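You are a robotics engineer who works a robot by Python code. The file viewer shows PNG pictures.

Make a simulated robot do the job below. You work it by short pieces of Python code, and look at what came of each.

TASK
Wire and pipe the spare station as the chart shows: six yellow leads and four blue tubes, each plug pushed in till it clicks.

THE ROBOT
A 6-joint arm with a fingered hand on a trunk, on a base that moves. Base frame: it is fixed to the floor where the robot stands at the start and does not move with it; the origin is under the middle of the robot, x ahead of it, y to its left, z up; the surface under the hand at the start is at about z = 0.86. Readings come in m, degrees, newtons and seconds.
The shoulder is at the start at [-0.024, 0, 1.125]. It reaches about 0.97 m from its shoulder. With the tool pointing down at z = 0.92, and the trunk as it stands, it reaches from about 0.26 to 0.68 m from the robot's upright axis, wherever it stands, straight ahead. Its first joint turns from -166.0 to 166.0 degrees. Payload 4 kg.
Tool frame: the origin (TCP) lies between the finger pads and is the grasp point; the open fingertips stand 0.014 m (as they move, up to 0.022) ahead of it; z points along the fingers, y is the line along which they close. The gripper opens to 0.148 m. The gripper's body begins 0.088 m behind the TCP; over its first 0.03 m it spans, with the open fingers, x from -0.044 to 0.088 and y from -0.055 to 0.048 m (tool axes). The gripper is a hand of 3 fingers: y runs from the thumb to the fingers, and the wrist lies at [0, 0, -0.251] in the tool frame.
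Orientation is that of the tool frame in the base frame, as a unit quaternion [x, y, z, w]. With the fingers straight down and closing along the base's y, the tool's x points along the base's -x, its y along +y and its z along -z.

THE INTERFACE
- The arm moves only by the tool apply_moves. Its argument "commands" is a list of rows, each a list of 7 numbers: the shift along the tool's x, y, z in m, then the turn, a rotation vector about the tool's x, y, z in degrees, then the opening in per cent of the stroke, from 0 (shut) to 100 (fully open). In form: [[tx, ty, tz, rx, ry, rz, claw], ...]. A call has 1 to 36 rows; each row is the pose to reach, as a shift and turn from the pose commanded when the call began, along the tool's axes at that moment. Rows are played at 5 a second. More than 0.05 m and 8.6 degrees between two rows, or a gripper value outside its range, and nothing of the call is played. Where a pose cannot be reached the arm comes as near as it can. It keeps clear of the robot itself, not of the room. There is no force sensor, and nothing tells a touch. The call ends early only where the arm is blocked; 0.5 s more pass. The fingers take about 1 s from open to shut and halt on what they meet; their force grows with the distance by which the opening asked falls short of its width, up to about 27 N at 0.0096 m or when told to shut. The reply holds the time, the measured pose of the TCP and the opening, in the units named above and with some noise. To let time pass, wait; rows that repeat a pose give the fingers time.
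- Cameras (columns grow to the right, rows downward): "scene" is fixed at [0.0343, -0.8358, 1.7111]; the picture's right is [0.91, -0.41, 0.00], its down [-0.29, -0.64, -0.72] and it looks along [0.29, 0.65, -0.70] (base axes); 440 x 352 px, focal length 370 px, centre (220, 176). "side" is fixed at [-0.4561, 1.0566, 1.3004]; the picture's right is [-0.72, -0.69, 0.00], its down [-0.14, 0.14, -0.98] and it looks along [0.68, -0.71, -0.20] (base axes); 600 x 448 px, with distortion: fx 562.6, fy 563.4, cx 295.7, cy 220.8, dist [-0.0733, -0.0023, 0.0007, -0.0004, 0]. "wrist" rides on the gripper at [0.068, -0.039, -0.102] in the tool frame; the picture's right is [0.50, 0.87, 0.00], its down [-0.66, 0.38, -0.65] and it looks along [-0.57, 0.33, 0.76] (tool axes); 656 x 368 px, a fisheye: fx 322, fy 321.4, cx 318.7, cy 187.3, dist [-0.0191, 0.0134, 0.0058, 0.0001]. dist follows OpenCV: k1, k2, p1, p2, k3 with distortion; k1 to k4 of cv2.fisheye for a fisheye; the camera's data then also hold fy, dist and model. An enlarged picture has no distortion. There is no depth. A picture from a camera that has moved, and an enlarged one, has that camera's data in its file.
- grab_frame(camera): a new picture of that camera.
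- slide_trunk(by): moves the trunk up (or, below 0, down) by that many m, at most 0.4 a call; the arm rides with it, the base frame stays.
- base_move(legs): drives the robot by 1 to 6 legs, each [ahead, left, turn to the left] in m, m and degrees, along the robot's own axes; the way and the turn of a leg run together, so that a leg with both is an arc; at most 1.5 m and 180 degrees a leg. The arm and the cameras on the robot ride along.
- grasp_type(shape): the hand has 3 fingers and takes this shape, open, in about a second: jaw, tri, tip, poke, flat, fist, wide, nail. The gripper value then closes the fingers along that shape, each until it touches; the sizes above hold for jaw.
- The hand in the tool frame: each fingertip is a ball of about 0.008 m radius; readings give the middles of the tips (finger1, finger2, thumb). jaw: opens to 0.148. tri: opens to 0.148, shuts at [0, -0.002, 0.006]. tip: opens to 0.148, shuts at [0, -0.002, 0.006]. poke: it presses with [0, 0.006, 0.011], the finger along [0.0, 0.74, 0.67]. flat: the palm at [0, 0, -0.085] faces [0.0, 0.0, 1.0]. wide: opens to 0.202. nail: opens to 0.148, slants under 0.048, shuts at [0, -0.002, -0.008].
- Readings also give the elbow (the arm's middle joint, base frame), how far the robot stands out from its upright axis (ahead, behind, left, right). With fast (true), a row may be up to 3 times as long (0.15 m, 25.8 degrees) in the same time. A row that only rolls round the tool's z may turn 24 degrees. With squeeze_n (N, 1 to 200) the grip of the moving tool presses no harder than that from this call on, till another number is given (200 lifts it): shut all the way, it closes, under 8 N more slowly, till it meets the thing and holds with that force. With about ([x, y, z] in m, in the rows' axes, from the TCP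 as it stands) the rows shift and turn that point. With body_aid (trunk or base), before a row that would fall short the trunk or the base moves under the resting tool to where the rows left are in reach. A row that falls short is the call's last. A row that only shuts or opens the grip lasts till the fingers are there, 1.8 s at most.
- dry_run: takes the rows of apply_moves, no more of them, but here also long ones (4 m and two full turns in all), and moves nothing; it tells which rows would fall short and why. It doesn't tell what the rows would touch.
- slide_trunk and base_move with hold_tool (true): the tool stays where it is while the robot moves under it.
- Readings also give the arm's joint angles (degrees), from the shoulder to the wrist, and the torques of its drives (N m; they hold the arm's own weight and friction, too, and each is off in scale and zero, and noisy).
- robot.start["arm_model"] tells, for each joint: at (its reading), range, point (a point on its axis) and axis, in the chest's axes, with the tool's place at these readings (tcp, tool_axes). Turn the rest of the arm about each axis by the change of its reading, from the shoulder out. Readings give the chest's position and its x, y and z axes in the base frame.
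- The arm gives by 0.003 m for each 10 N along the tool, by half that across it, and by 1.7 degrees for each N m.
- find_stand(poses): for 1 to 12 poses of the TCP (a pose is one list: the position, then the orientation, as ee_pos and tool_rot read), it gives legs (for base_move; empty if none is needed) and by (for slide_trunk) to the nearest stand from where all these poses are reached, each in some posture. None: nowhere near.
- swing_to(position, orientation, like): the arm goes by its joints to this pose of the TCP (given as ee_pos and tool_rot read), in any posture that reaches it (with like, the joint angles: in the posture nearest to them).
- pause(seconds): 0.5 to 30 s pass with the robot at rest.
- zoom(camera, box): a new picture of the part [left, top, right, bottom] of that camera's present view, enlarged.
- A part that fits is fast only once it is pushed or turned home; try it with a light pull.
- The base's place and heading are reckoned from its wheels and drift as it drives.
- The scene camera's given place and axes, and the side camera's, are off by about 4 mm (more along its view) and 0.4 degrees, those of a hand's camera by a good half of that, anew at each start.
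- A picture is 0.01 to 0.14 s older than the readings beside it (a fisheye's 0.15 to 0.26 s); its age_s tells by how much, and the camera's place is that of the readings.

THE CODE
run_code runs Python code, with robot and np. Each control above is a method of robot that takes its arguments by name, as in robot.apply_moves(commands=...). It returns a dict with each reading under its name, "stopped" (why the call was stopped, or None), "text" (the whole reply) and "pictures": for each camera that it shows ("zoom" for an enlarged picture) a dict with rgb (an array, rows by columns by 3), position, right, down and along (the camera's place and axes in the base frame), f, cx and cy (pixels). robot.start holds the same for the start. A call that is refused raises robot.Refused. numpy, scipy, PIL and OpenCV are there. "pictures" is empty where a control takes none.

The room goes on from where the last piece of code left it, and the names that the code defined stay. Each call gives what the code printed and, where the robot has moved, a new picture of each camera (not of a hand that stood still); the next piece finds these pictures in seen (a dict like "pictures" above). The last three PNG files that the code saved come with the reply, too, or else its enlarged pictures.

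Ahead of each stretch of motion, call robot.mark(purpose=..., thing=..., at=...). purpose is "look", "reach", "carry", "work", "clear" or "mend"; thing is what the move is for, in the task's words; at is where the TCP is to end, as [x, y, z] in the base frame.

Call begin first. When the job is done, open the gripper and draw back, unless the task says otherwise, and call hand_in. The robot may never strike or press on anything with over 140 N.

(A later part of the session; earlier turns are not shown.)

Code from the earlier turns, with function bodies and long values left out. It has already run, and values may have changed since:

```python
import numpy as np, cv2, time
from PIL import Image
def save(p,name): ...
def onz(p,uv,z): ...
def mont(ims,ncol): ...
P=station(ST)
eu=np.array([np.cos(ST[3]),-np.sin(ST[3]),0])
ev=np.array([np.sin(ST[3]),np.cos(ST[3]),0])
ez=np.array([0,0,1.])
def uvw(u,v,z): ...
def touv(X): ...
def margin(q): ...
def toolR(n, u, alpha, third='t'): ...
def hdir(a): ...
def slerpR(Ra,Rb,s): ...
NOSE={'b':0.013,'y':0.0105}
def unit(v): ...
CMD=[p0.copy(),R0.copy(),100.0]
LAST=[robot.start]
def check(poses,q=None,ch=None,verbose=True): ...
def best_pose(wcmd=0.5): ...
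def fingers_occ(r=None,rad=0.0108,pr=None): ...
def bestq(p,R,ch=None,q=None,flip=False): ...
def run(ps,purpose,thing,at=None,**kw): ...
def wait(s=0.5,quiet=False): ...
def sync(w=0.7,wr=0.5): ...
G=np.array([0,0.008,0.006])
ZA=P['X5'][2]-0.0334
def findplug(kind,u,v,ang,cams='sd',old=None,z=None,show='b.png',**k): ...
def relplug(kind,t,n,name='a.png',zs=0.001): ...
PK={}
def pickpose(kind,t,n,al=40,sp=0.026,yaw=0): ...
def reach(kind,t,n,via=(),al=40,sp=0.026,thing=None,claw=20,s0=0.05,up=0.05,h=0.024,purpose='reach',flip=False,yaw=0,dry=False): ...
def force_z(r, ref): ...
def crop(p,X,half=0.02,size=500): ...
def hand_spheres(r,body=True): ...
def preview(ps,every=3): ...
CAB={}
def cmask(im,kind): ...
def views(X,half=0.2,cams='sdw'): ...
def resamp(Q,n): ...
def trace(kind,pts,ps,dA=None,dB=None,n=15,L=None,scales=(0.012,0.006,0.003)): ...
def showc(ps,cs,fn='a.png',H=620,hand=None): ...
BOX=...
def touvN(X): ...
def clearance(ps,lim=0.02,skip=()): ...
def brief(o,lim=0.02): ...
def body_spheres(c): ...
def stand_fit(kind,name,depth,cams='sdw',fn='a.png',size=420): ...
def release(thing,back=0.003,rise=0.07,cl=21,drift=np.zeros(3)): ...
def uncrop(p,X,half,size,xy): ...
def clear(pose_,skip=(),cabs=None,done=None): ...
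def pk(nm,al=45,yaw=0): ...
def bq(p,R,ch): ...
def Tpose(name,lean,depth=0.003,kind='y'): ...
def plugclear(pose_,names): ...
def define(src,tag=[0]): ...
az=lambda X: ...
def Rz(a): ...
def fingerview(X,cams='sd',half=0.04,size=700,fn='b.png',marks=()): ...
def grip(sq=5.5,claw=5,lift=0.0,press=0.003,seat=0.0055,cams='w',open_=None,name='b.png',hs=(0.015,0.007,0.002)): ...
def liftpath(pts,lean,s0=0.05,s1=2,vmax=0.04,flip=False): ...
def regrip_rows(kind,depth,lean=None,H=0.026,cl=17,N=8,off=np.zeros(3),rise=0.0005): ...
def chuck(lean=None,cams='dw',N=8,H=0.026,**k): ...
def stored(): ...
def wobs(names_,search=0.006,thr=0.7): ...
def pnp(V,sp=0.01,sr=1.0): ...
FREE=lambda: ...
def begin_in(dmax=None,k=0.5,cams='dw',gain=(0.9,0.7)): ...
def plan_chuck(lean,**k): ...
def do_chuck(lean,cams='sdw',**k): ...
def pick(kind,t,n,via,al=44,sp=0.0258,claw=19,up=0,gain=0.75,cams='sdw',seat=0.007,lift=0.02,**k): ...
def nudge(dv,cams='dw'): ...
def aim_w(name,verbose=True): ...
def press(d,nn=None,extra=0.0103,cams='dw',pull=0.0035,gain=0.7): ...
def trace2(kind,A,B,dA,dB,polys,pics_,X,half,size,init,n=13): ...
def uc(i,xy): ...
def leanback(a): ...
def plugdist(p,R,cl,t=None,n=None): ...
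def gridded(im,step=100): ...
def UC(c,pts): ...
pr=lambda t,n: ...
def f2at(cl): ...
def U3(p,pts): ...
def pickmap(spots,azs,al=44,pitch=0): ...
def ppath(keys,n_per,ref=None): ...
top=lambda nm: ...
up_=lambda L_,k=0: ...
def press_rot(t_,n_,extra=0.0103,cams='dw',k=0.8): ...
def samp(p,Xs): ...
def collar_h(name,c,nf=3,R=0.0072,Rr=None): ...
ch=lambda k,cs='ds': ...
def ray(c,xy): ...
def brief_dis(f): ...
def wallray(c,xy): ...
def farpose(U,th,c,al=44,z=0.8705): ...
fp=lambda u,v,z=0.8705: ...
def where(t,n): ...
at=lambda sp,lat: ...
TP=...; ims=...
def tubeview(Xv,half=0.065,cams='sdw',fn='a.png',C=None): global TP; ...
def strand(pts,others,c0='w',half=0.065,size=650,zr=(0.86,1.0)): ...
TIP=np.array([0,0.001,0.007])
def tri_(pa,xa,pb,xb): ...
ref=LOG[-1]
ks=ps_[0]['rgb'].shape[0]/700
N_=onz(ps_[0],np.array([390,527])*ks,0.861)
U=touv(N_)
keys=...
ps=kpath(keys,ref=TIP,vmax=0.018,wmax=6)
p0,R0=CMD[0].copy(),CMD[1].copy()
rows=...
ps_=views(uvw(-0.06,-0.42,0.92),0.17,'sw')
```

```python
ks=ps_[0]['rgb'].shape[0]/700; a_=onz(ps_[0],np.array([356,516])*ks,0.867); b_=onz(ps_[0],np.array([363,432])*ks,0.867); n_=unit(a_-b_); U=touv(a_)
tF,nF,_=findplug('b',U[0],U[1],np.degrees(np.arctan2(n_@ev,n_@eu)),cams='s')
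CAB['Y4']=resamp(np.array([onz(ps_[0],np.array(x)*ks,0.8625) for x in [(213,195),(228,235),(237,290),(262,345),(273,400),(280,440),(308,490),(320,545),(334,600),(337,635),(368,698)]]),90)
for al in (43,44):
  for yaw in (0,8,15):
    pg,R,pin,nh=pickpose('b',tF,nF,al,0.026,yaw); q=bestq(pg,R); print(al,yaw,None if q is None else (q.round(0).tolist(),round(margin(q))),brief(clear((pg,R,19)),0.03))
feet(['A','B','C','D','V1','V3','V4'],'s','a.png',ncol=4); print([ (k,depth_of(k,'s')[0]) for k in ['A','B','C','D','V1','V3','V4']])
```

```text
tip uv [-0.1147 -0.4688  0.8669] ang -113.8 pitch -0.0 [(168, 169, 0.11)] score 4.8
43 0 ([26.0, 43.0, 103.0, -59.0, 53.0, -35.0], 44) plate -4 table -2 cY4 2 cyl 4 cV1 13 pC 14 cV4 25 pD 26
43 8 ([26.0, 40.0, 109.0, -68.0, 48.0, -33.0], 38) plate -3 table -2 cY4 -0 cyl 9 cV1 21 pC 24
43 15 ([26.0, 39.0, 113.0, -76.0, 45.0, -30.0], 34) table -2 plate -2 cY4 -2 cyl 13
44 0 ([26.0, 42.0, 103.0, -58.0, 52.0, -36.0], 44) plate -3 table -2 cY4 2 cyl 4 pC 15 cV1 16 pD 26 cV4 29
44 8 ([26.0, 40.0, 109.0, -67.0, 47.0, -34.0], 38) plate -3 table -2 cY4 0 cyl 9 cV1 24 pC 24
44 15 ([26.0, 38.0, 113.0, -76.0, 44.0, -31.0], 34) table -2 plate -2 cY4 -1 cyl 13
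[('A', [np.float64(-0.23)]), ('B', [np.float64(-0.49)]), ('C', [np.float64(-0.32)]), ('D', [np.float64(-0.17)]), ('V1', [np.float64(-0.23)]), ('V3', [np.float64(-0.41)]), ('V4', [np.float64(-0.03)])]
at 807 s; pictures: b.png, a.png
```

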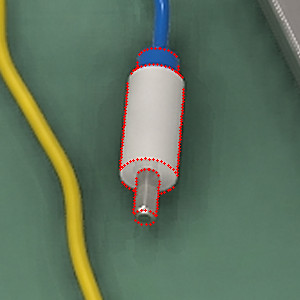

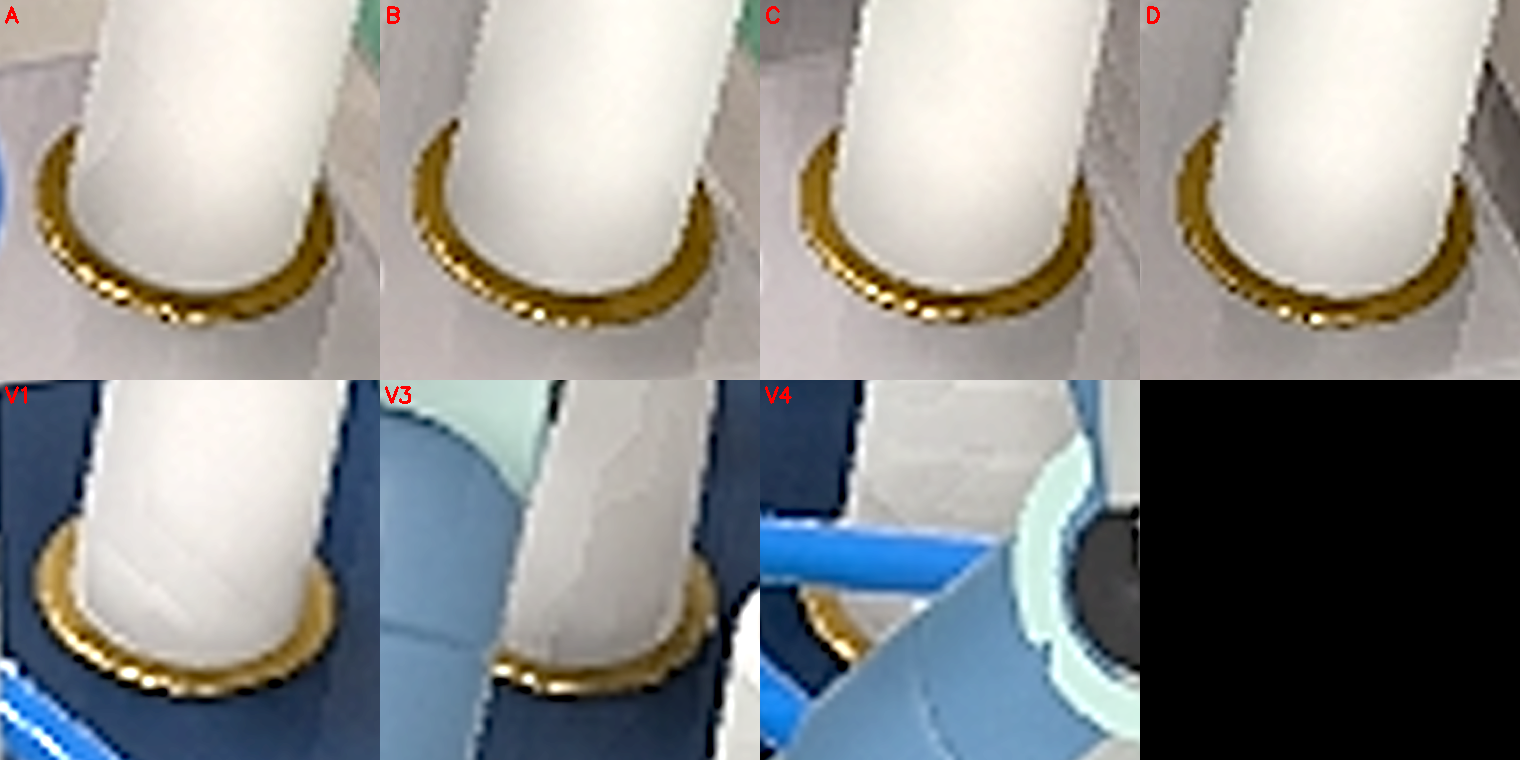

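```python
import inspect
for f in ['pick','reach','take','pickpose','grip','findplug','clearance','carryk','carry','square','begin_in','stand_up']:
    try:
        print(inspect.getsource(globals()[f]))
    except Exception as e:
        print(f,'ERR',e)
```

```text
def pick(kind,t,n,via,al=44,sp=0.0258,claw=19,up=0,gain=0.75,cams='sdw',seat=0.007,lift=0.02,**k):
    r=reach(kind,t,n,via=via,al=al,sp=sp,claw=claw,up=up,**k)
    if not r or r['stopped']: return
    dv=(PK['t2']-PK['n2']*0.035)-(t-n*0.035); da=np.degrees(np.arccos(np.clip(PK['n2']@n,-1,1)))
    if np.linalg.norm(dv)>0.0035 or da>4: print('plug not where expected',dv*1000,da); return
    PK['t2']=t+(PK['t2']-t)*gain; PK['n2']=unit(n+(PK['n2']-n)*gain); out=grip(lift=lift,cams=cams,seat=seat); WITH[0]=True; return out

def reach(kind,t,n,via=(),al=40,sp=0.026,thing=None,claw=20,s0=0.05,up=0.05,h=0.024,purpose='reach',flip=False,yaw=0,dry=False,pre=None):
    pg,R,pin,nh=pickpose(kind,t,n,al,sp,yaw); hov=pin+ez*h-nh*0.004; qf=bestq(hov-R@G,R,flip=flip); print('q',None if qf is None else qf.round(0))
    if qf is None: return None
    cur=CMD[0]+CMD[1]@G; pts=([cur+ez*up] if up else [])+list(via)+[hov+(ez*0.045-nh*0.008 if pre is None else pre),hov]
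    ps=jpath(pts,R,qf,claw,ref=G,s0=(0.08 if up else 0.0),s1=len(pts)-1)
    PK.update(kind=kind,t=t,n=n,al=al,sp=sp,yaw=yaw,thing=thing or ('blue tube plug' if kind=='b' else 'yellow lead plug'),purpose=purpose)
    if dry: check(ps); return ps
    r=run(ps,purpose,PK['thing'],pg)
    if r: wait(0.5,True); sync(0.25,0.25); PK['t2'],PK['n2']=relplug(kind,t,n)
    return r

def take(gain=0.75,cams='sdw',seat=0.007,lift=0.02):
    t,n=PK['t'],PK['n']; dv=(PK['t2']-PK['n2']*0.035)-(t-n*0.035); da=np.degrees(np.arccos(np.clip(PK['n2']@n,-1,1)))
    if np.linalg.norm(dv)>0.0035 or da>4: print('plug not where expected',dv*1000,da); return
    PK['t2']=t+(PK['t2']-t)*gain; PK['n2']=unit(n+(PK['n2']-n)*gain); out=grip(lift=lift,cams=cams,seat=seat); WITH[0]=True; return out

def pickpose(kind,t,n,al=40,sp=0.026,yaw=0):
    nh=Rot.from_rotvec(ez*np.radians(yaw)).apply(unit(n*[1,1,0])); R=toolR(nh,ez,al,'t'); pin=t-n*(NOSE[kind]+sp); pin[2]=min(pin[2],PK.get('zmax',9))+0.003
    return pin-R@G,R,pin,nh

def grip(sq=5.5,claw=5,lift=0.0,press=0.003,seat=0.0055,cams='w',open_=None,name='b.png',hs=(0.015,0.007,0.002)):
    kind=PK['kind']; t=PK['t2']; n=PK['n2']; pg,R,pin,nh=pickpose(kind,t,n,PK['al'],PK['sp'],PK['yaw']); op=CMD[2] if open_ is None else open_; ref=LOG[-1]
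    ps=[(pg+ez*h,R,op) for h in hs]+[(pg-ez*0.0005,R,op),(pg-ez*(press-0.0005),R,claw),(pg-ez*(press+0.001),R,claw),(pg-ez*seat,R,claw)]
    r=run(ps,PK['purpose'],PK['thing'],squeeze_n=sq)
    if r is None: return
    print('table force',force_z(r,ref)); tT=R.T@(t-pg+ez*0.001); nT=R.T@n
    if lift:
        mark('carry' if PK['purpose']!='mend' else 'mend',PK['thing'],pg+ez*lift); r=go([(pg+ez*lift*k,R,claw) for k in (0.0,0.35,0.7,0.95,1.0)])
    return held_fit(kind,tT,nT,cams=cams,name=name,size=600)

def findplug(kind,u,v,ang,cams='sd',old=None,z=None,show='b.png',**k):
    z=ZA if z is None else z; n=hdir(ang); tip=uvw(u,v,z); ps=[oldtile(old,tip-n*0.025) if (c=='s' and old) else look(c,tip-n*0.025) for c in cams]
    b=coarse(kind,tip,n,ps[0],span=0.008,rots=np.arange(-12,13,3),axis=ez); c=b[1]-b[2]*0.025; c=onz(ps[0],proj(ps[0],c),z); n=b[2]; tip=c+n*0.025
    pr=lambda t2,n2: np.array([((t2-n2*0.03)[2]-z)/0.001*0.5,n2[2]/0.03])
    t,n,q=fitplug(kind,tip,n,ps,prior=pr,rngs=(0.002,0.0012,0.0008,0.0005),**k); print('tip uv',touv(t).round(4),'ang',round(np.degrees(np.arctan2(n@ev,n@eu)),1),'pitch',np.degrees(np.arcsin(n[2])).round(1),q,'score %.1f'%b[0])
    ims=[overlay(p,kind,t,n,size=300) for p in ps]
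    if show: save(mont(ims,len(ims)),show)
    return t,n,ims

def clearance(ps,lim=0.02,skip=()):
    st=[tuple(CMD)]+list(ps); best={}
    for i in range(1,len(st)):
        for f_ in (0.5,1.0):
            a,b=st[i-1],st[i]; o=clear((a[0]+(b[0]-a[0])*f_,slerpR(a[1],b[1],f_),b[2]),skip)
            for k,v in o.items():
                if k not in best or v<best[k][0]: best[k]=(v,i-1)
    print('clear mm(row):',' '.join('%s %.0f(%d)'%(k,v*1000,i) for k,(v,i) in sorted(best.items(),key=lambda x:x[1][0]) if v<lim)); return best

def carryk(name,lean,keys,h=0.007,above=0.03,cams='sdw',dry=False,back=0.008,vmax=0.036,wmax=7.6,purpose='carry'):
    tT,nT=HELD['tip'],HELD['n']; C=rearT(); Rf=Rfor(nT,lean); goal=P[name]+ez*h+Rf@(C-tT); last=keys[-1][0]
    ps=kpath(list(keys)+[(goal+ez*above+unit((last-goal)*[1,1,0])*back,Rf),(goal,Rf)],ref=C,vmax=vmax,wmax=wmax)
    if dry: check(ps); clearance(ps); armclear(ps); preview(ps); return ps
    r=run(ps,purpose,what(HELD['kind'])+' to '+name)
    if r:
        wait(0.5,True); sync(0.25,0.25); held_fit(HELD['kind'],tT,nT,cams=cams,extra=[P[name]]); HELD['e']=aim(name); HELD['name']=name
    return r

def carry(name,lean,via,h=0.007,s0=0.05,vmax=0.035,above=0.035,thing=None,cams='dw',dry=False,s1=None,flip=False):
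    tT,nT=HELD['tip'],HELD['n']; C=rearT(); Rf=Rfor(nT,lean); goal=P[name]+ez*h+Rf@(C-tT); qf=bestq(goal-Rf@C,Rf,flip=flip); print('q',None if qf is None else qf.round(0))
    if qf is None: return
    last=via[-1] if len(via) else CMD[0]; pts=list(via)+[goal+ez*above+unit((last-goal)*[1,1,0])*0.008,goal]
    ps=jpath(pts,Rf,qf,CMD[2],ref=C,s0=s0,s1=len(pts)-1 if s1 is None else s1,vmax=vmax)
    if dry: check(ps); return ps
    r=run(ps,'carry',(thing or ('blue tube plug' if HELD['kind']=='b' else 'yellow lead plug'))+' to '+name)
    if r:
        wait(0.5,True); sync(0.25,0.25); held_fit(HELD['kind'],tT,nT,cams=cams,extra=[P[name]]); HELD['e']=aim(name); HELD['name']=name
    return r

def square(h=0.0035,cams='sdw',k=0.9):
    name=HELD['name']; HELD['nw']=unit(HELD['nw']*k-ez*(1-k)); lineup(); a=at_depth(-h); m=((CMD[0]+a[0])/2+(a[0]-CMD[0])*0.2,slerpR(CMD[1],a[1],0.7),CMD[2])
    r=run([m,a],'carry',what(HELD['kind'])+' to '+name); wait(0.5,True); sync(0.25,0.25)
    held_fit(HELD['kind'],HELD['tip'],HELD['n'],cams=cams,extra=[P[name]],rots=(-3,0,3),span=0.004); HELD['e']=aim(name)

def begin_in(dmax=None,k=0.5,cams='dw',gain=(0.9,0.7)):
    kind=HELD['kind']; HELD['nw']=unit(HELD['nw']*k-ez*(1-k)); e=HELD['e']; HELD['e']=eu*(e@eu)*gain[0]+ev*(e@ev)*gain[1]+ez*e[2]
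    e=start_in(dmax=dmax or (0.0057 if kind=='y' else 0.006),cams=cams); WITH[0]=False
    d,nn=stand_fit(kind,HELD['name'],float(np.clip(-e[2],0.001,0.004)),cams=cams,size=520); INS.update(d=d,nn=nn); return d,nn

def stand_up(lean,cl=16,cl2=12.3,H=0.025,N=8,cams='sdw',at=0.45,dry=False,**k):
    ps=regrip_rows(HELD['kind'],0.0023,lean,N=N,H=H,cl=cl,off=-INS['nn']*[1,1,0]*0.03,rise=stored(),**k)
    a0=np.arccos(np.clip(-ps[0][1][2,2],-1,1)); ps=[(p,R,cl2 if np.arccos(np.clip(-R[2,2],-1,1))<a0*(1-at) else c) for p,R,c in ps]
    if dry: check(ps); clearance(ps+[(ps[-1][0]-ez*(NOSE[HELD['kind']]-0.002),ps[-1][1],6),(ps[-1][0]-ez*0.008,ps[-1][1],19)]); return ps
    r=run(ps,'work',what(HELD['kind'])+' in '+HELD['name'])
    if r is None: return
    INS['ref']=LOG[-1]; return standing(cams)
at 807 s; pictures: none, as the robot has not moved
```

```python
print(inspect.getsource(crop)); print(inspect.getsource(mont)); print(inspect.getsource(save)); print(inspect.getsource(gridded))
from PIL import Image
ims=[]
for c in ['scene','side','wrist']:
    r=robot.grab_frame(camera=c); p=r['pictures'][c]; ims.append(p['rgb'])
    Image.fromarray(p['rgb']).resize((p['rgb'].shape[1]*2,p['rgb'].shape[0]*2),Image.LANCZOS).save(c+'.png')
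```

```text
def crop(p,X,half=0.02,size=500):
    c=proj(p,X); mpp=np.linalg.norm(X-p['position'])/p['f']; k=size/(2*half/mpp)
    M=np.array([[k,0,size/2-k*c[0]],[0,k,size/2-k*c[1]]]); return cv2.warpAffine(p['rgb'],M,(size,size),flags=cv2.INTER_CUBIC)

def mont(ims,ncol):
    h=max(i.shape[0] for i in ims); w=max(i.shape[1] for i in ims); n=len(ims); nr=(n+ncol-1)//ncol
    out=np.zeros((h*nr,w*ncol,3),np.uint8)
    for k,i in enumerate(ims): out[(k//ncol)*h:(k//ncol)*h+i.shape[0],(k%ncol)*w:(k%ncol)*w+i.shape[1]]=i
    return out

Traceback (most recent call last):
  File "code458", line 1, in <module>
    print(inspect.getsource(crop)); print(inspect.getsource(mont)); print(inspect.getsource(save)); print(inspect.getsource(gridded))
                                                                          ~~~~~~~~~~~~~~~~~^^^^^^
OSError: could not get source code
at 807 s; pictures: none, as the robot has not moved
```

```python
ps=views(uvw(-0.08,-0.40,0.90),0.2,cams='sdw'); showc(ps,[],fn='a.png')
```

```text
at 807 s; pictures: a.png
```

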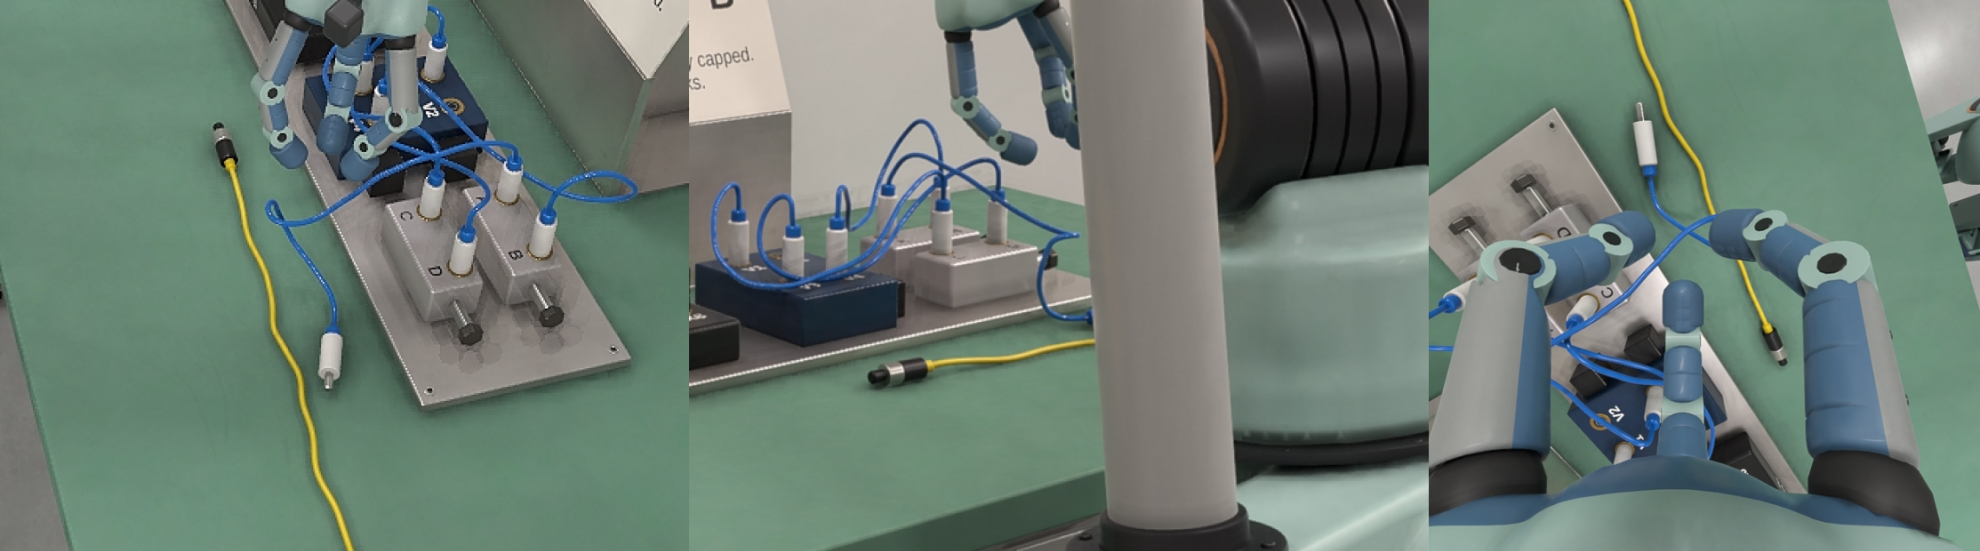

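```python
print(G,NOSE,BOX)
for al in (42,44,46):
  for yaw in (0,5,10,14):
    pg,R,pin,nh=pickpose('b',tF,nF,al,0.0258,yaw)
    q=bestq(pg,R)
    print(al,yaw,None if q is None else round(margin(q)),'c19',brief(clear((pg,R,19)),0.012),'| c14',brief(clear((pg,R,14)),0.012),'| c5',brief(clear((pg-ez*0.003,R,8)),0.012))
```

```text
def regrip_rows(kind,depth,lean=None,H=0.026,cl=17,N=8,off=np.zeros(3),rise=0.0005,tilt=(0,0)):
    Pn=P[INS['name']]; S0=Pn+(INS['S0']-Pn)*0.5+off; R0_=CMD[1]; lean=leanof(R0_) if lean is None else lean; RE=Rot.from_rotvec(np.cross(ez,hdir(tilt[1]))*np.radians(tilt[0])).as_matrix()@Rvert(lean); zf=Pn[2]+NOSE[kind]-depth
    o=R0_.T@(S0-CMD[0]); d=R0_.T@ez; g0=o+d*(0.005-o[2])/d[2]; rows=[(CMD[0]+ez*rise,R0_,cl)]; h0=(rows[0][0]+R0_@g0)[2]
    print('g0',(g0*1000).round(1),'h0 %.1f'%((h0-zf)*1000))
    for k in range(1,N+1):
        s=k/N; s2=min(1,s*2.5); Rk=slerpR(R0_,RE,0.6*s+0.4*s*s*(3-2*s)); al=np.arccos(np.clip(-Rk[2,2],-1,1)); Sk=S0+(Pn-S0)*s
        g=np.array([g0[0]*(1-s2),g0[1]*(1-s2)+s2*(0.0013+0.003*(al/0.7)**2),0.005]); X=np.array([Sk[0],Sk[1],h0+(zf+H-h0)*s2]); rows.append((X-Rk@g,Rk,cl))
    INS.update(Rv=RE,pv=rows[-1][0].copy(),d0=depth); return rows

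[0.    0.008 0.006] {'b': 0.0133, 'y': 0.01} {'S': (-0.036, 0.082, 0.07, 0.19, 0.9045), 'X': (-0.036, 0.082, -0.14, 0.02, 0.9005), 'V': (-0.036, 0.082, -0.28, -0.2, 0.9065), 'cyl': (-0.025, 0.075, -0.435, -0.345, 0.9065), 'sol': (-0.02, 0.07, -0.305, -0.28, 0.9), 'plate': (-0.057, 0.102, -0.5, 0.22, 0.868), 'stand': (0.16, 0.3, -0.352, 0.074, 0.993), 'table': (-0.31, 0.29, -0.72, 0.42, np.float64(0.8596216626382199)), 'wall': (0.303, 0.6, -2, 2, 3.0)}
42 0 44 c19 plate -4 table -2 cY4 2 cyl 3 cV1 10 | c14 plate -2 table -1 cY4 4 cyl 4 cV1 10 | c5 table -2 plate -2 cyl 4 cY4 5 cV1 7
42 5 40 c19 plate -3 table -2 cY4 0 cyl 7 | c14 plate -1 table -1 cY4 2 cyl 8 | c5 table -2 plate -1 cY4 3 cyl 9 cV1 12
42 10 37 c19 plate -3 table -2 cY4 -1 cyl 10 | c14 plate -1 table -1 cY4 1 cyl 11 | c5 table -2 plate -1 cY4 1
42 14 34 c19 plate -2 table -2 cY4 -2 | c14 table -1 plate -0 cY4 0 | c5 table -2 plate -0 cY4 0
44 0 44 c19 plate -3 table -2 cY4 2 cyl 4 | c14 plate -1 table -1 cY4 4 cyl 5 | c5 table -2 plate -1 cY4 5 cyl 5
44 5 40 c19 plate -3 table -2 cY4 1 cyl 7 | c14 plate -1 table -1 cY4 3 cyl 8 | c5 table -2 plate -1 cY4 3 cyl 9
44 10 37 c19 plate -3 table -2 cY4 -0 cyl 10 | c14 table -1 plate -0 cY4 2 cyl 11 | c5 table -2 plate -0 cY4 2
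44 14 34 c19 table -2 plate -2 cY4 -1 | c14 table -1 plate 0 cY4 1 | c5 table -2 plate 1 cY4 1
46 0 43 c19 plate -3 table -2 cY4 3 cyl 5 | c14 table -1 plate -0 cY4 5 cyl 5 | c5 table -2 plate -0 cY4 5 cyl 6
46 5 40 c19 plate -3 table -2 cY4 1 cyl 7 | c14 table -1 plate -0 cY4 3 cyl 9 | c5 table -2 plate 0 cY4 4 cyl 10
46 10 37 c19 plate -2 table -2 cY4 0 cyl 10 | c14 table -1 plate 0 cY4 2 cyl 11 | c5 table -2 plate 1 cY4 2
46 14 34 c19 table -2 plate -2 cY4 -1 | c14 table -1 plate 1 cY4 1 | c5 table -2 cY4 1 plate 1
at 807 s; pictures: none, as the robot has not moved
```

```python
Xv=uvw(-0.075,-0.39,0.92); tubeview(Xv,half=0.085,cams='sdw')
```

```text
at 807 s; pictures: a.png
```

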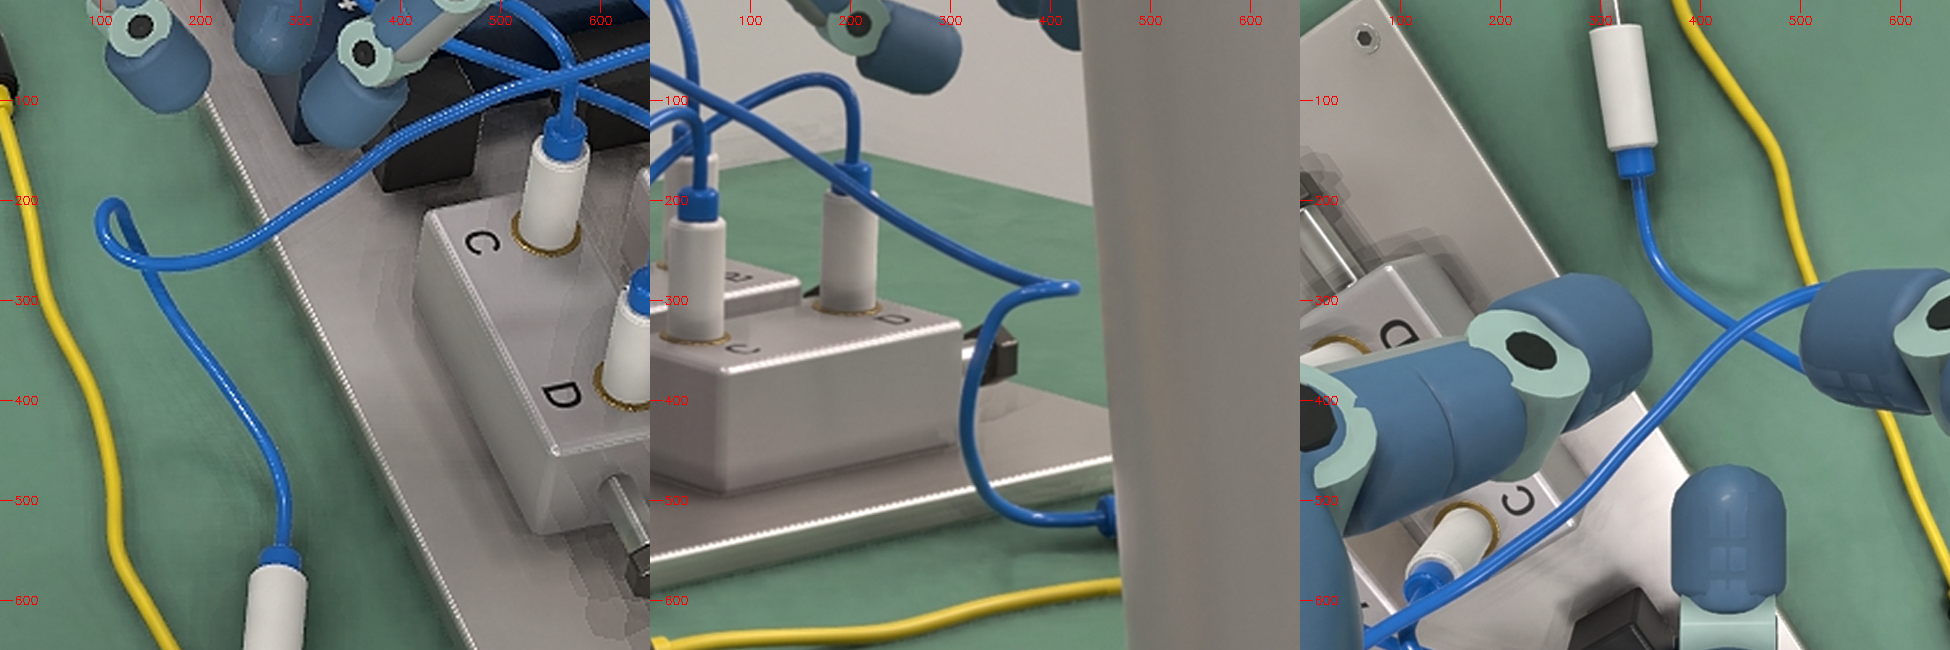

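```python
pl={'s':[[(285,545),(283,480),(255,425),(205,355),(160,285),(130,230),(115,203),(101,220),(112,250),(150,265),(210,258),(270,228),(340,178),(410,133),(490,98),(570,72),(640,55)]],
    'd':[[(447,519),(400,519),(355,507),(325,470),(317,410),(325,350),(345,305),(385,290),(425,288),(390,280),(330,257),(260,223),(190,183),(100,128),(10,75)]],
    'w':[[(338,180),(342,230),(365,278),(420,322),(495,362),(515,290),(470,305),(420,345),(360,415),(290,490),(220,545),(130,600),(70,635)]]}
rear=tF-nF*(0.0133+0.037)
init=[uvw(-0.088,-0.39,0.868),uvw(-0.10,-0.365,0.885),uvw(-0.118,-0.365,0.915),uvw(-0.115,-0.39,0.93),uvw(-0.07,-0.38,0.945),uvw(-0.01,-0.355,0.975),uvw(0.04,-0.35,0.985),uvw(0.06,-0.36,0.97)]
C=trace2('b',rear,P['A']+ez*0.037,-nF,ez,pl,TP,Xv,0.085,650,init,n=17)
print(np.linalg.norm(np.diff(C,axis=0),axis=1).sum()); print(touvN(C[::5]).round(3))
CA=C.copy()
showc([TP['s'],TP['d'],TP['w']],[C],'a.png',H=600)
for al,yaw in ((44,0),(45,8),(45,14)):
    pg,R,pin,nh=pickpose('b',tF,nF,al,0.0258,yaw)
    for h in (0.07,0.05,0.03,0.015,0):
        Sx=hand_spheres(0.008+0.074*.19); X=pg+ez*h+Sx[:,:3]@R.T; D=np.linalg.norm(X[:,None]-C[None],axis=2)-Sx[:,3][:,None]-0.002; i,j=np.unravel_index(D.argmin(),D.shape)
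        print(al,yaw,h,'min %.0f'%(D.min()*1000),'hand pt',(Sx[i,:3]*1000).round(0),'tube idx',j,touv(C[j]).round(3),'rel',((touv(C[j])-touv(X[i]))*1000).round(0))
    print(((C[:50:3]-pg)@R*1000).round(0).tolist())
```

```text
0.37116149300012763
[[-0.094 -0.423  0.867]
 [-0.085 -0.401  0.87 ]
 [-0.091 -0.379  0.881]
 [-0.101 -0.362  0.898]
 [-0.115 -0.347  0.912]
 [-0.12  -0.344  0.929]
 [-0.12  -0.361  0.942]
 [-0.119 -0.377  0.941]
 [-0.1   -0.377  0.941]
 [-0.082 -0.373  0.945]
 [-0.063 -0.367  0.951]
 [-0.045 -0.365  0.958]
 [-0.026 -0.363  0.963]
 [-0.007 -0.365  0.969]
 [ 0.011 -0.366  0.973]
 [ 0.031 -0.366  0.975]
 [ 0.049 -0.364  0.973]
 [ 0.06  -0.363  0.959]]
44 0 0.07 min 3 hand pt [ 39.  23. -26.] tube idx 35 [-0.119 -0.377  0.941] rel [  2.   9. -11.]
44 0 0.05 min -10 hand pt [ 44.  25. -40.] tube idx 34 [-0.122 -0.375  0.941] rel [-1. -1.  2.]
44 0 0.03 min -8 hand pt [ -29.   17. -103.] tube idx 57 [-0.037 -0.364  0.96 ] rel [ 1.  4. -9.]
44 0 0.015 min -11 hand pt [ -29.   17. -103.] tube idx 56 [-0.041 -0.364  0.959] rel [-3.  3.  5.]
44 0 0 min -22 hand pt [   0.    0. -125.] tube idx 52 [-0.056 -0.366  0.954] rel [  7. -14. -12.]
[[0.0, 18.0, 0.0], [-1.0, 27.0, -11.0], [2.0, 34.0, -24.0], [11.0, 37.0, -36.0], [22.0, 36.0, -48.0], [30.0, 32.0, -59.0], [41.0, 29.0, -69.0], [53.0, 27.0, -77.0], [56.0, 19.0, -85.0], [51.0, 8.0, -90.0], [49.0, -4.0, -85.0], [46.0, -12.0, -76.0], [38.0, -13.0, -74.0], [27.0, -9.0, -78.0], [17.0, -6.0, -84.0], [9.0, -3.0, -91.0], [-0.0, -0.0, -99.0]]
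45 8 0.07 min 7 hand pt [ 41.  24. -31.] tube idx 34 [-0.122 -0.375  0.941] rel [  6.  11. -14.]
45 8 0.05 min -7 hand pt [ 43.  25. -44.] tube idx 33 [-0.123 -0.373  0.942] rel [ 5.  3. -2.]
45 8 0.03 min -9 hand pt [ 38.  22. -65.] tube idx 31 [-0.122 -0.365  0.942] rel [-3. -1.  1.]
45 8 0.015 min -14 hand pt [ -29.   17. -103.] tube idx 54 [-0.049 -0.365  0.957] rel [-1. -4.  1.]
45 8 0 min -15 hand pt [   0.    0. -125.] tube idx 50 [-0.063 -0.367  0.951] rel [ 12. -18. -17.]
[[-2.0, 18.0, 0.0], [-4.0, 27.0, -10.0], [-4.0, 35.0, -23.0], [4.0, 38.0, -36.0], [13.0, 38.0, -49.0], [21.0, 36.0, -62.0], [31.0, 34.0, -73.0], [42.0, 33.0, -82.0], [45.0, 26.0, -90.0], [41.0, 14.0, -94.0], [40.0, 2.0, -90.0], [39.0, -6.0, -81.0], [32.0, -8.0, -78.0], [20.0, -5.0, -80.0], [10.0, -3.0, -85.0], [-0.0, -1.0, -91.0], [-10.0, 1.0, -98.0]]
45 14 0.07 min 11 hand pt [ 44.  25. -40.] tube idx 33 [-0.123 -0.373  0.942] rel [ 12.   9. -19.]
45 14 0.05 min -1 hand pt [ 42.  24. -48.] tube idx 33 [-0.123 -0.373  0.942] rel [ 9.  4. -5.]
45 14 0.03 min -10 hand pt [-33.  19. -87.] tube idx 53 [-0.052 -0.365  0.956] rel [ 1.  1. -2.]
45 14 0.015 min -10 hand pt [ 34.  20. -82.] tube idx 29 [-0.119 -0.357  0.941] rel [1. 1. 2.]
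45 14 0 min -14 hand pt [ -34.    0. -103.] tube idx 52 [-0.056 -0.366  0.954] rel [-3.  3.  2.]
[[-3.0, 18.0, 0.0], [-7.0, 27.0, -10.0], [-8.0, 34.0, -23.0], [-1.0, 38.0, -36.0], [7.0, 39.0, -50.0], [14.0, 37.0, -63.0], [23.0, 36.0, -75.0], [34.0, 36.0, -85.0], [36.0, 29.0, -93.0], [33.0, 17.0, -97.0], [33.0, 5.0, -92.0], [34.0, -4.0, -84.0], [27.0, -6.0, -80.0], [15.0, -4.0, -81.0], [4.0, -3.0, -86.0], [-7.0, -1.0, -91.0], [-17.0, -0.0, -97.0]]
at 807 s; pictures: a.png
```

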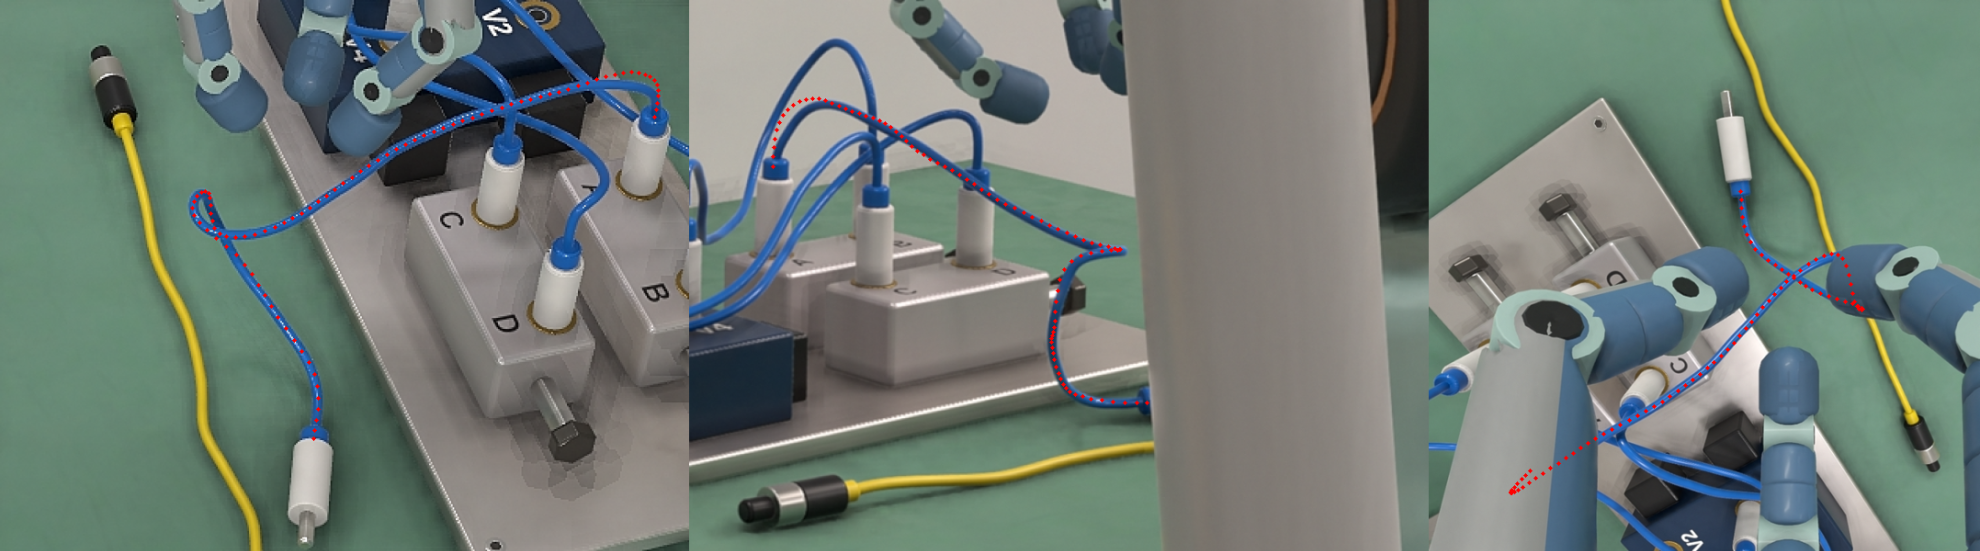

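```python
CAB['A']=CA
ps=reach('b',tF,nF,via=[],al=45,yaw=7,claw=18,up=0,sp=0.0258,pre=ez*0.06,s0=0.0,dry=True,purpose='reach')
clearance(ps); armclear(ps)
for p_,R_,c_ in ps: print(touv(p_+R_@G).round(3), brief(clear((p_,R_,c_)),0.012))
```

```text
q [ 26.  37. 109. -63.  48. -38.]
rows 11 margin 38 maxstep 12 err 0.0000 q end [ 26.  37. 109. -63.  48. -38.] min|q6| 48
clear mm(row): cA -11(10) cyl 9(10) plate 19(10)
forearm mm(row):  | last elbow [-0.227 -0.188  1.369] wrist [-0.047 -0.261  1.081]
[-0.1   -0.379  1.002] 
[-0.1   -0.39   0.996] 
[-0.099 -0.399  0.991] 
[-0.099 -0.406  0.986] 
[-0.099 -0.413  0.981] 
[-0.098 -0.419  0.975] 
[-0.098 -0.424  0.969] 
[-0.098 -0.428  0.96 ] 
[-0.098 -0.429  0.934] cA -0
[-0.098 -0.429  0.905] cA -10
[-0.098 -0.429  0.894] cA -11 cyl 9
at 807 s; pictures: none, as the robot has not moved
```

```python
r=reach('b',tF,nF,via=[],al=45,yaw=7,claw=18,up=0,sp=0.0258,pre=ez*0.06,s0=0.0,purpose='reach')
print(r['stopped'], touv(PK['t2']).round(4))
ps=views(tF-nF*0.06+ez*0.03,0.11,cams='sdw'); showc(ps,[],fn='b.png')
```

```text
q [ 26.  37. 109. -63.  48. -38.]
rows 11 margin 38 maxstep 12 err 0.0000 q end [ 26.  37. 109. -63.  48. -38.] min|q6| 48
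t 809.3 stop None uvz [-0.0969 -0.4294  0.9038] err(world mm) [ 1.4  0.9 -0. ] rot [0.06 0.17 0.16] gap 0.0264
  tips [[17.7, 11.1, 5.6], [-18.5, 11.0, 6.1], [-0.1, -20.7, 6.0]] q [26.2, 36.9, 0.0, 108.8, -62.8, 48.4, -38.2] tq [1.09, -19.58, 0.08, -3.48, -0.3, 0.63, -0.02]
hand camera: shift uvz [-2.1  1.5  0.2] ang -114.9 [(60, 103, 0.18)] score 2.0
None [-0.1175 -0.467   0.8671]
at 810 s; pictures: scene, wrist, side, a.png, b.png
```

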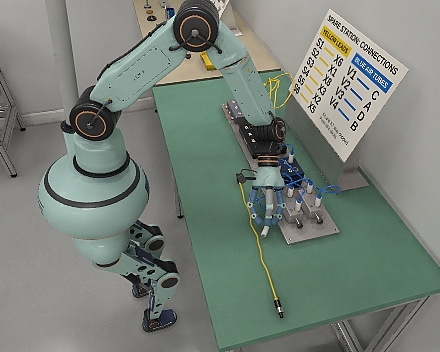

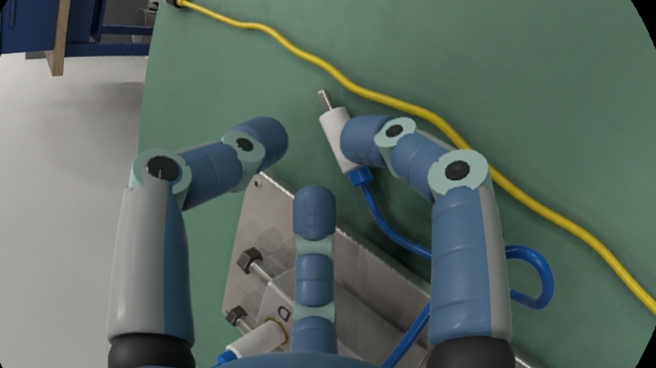

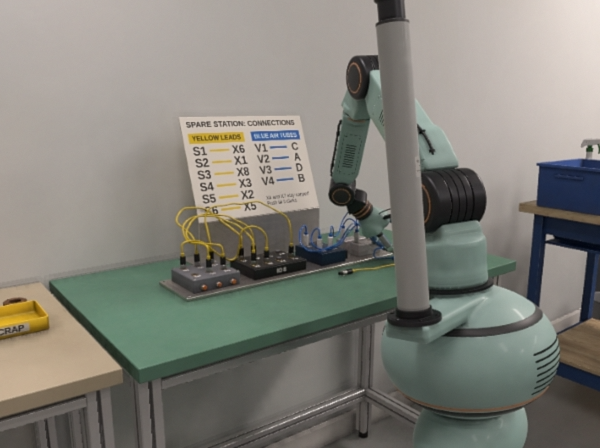

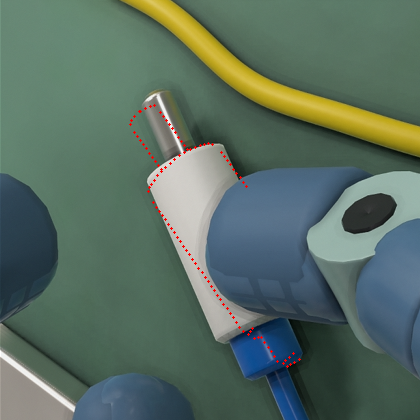

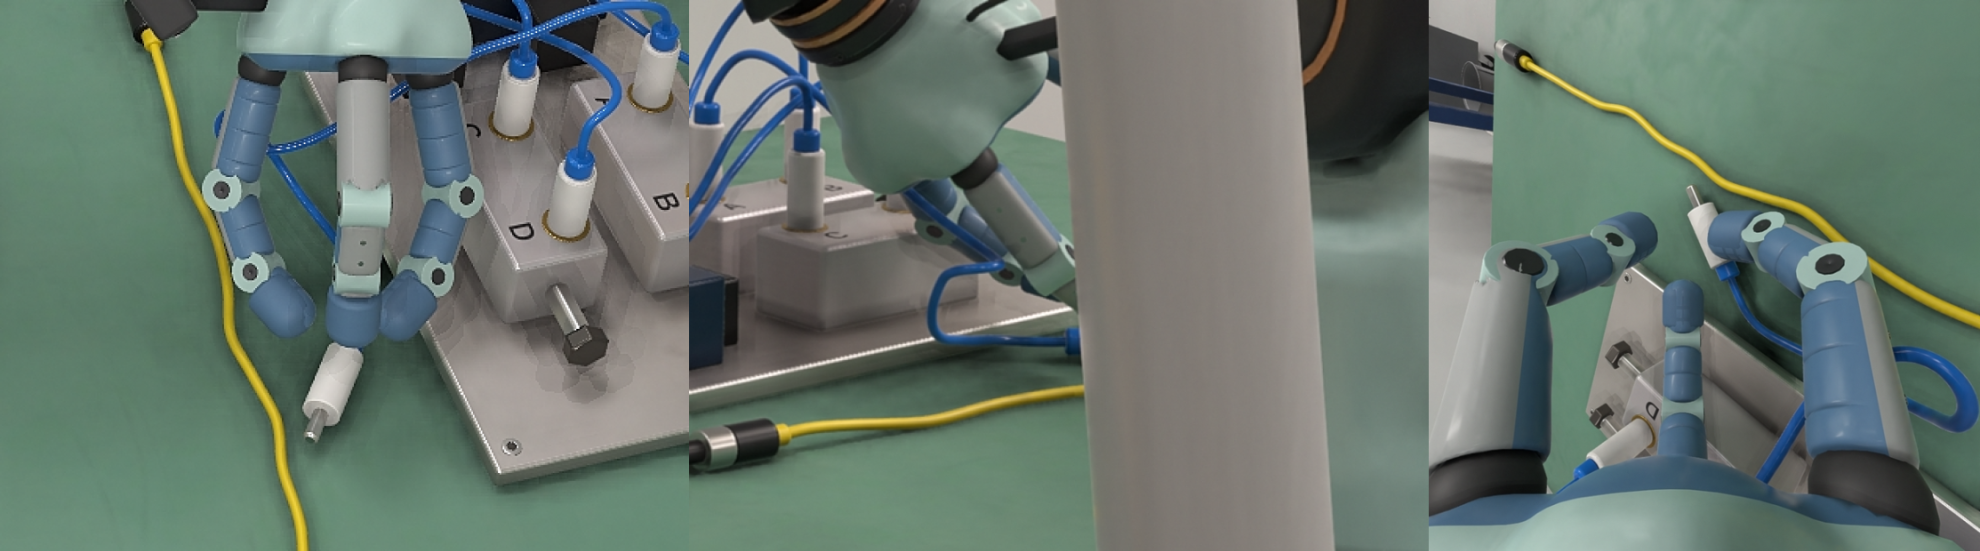

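```python
t1,n1,ims=findplug('b',-0.1235,-0.464,233,cams='s')
t2,n2=relplug('b',t1,n1)
print(touv(t2).round(4))
```

```text
tip uv [-0.1204 -0.4646  0.8672] ang -127.5 pitch 0.4 [(154, 169, 0.0)] score 4.1
hand camera: shift uvz [-1.2 -0.2  1.7] ang -128.1 [(128, 130, 0.06)] score 4.5
[-0.1219 -0.4645  0.8688]
at 810 s; pictures: b.png, a.png
```

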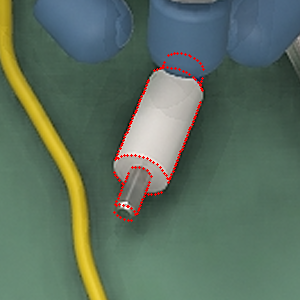

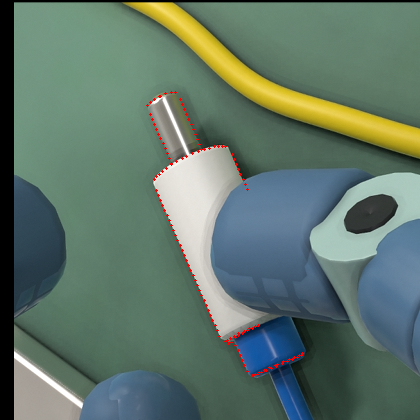

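```python
tm=(t1+t2)/2; tm[2]=ZA; nm=hdir(232.2)
pinc=tm-nm*(0.0133+0.0258); print(touv(pinc).round(4))
def ppose(pinxy,head,h,al=45):
    R=toolR(hdir(head),ez,al,'t'); pin=pinxy.copy(); pin[2]=ZA+0.003+h; return pin-R@G,R
lat=hdir(246-90)  # toward -u
print(touv(pinc+lat*0.003).round(4))
for off,h,c in ((0.002,0.007,18),(0.003,0.002,18),(0.007,0.0,18),(0.007,-0.003,8)):
    p_,R_=ppose(pinc+lat*off,246,h); print(off,h,brief(clear((p_,R_,c),skip=('cA',)),0.012))
p_,R_=ppose(pinc+lat*0.001,246,0.007)
ps=[((CMD[0]*0.45+p_*0.55),slerpR(CMD[1],R_,0.7),18),(CMD[0]*0.12+p_*0.88,R_,18),(p_,R_,18)]
r=run(ps,'reach','blue tube plug'); wait(0.5,True); sync(0.25,0.25)
t2,n2=relplug('b',tm,hdir(228))
print(touv(t2).round(4))
ps=views(tF-nF*0.05+ez*0.015,0.07,cams='sw'); showc(ps,[],fn='b.png')
```

```text
[-0.0972 -0.4336  0.8671]
[-0.0999 -0.4324  0.8671]
0.002 0.007 plate 3 cyl 5 table 6 cY4 8
0.003 0.002 plate -0 table 1 cY4 4 cyl 6
0.007 0.0 table -1 cY4 -0 plate 0 cyl 9
0.007 -0.003 table -2 cY4 1 plate 2 cyl 10
rows 3 margin 42 maxstep 4 err 0.0000 q end [ 27.  41. 104. -57.  52. -38.] min|q6| 51
t 810.9 stop None uvz [-0.0992 -0.4358  0.8858] err(world mm) [-0.7 -1.2 -1.2] rot [0.01 0.05 0.23] gap 0.0264
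  tips [[17.7, 11.1, 5.6], [-18.5, 11.0, 6.1], [-0.1, -20.7, 6.0]] q [26.9, 40.9, 0.0, 103.7, -57.2, 51.6, -37.9] tq [0.23, -19.97, -0.07, -3.8, -0.25, 0.7, -0.01]
hand camera: shift uvz [-0.2  1.6  2.4] ang -134.2 [(122, 168, 0.17)] score 2.5
[-0.1225 -0.4619  0.8695]
at 811 s; pictures: scene, wrist, side, a.png, b.png
```

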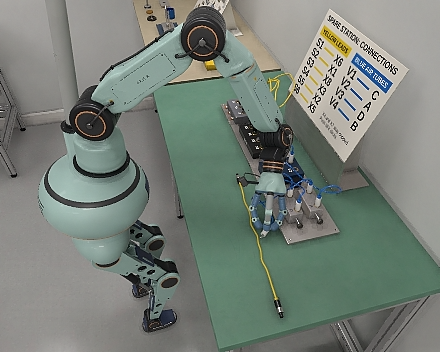

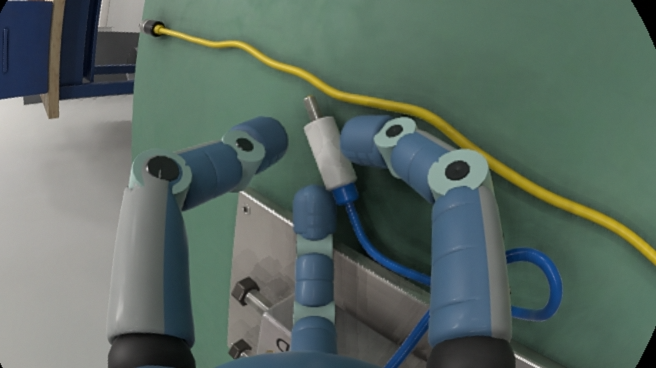

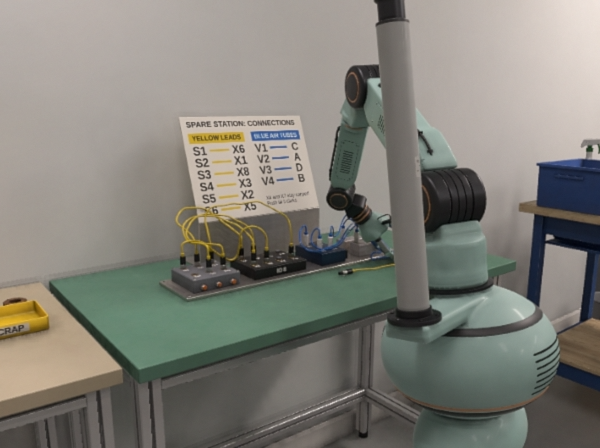

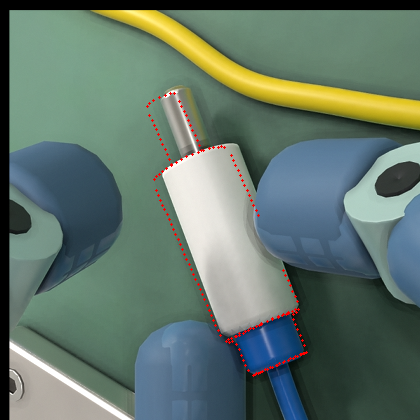

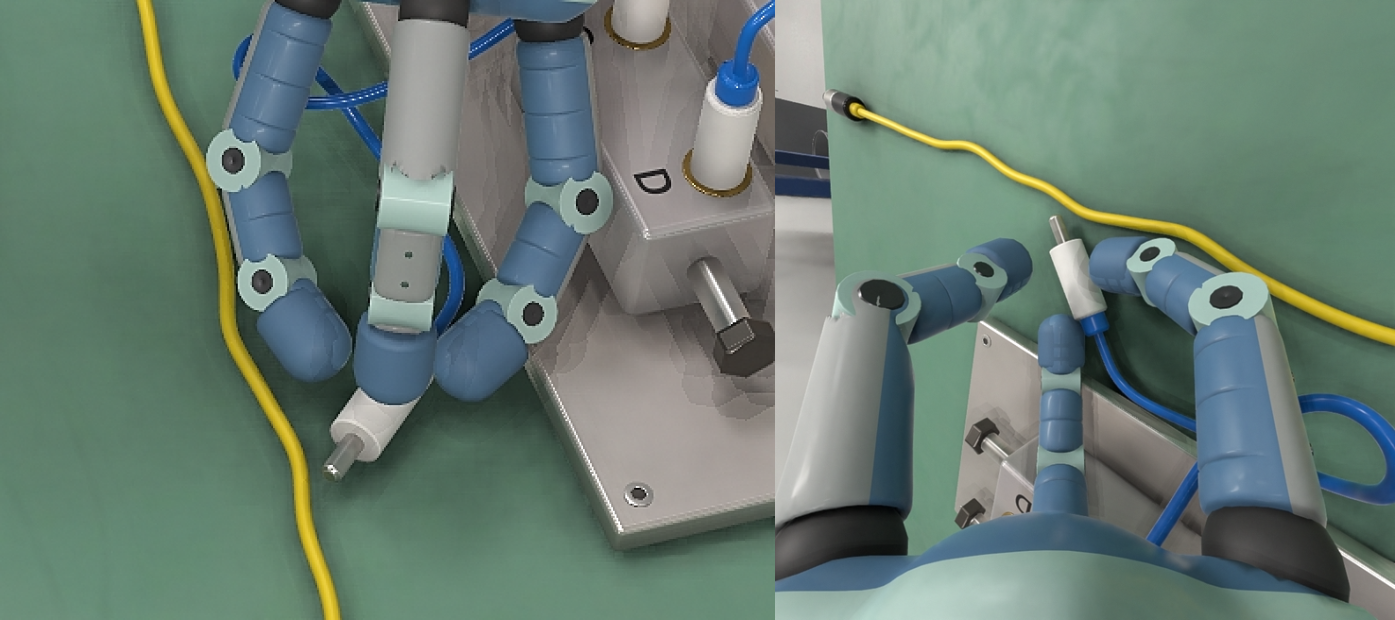

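```python
t2,n2=relplug('b',uvw(-0.1245,-0.459,ZA),hdir(220),name='a.png')
print(touv(t2).round(4))
t1,n1,ims=findplug('b',-0.1245,-0.459,220,cams='s',occ=fingers_occ(pr=best_pose(0.6)))
for t_,n_ in ((t1,n1),(t2,n2)):
    print('pinch',touv(t_-n_*0.0391).round(4),'in hand',((t_-n_*0.0391-CMD[0])@CMD[1]*1000).round(1))
```

```text
hand camera: shift uvz [-0.6 -0.6  1. ] ang -138.6 [(155, 160, 0.05)] score 4.8
[-0.1245 -0.4604  0.8681]
tip uv [-0.1234 -0.4607  0.8668] ang -138.6 pitch -0.5 [(115, 117, 0.01)] score 3.7
pinch [-0.0941 -0.4349  0.8672] in hand [-4.4 15.2 12.5]
pinch [-0.0951 -0.4345  0.8681] in hand [-3.3 14.4 12. ]
at 811 s; pictures: a.png, b.png
```

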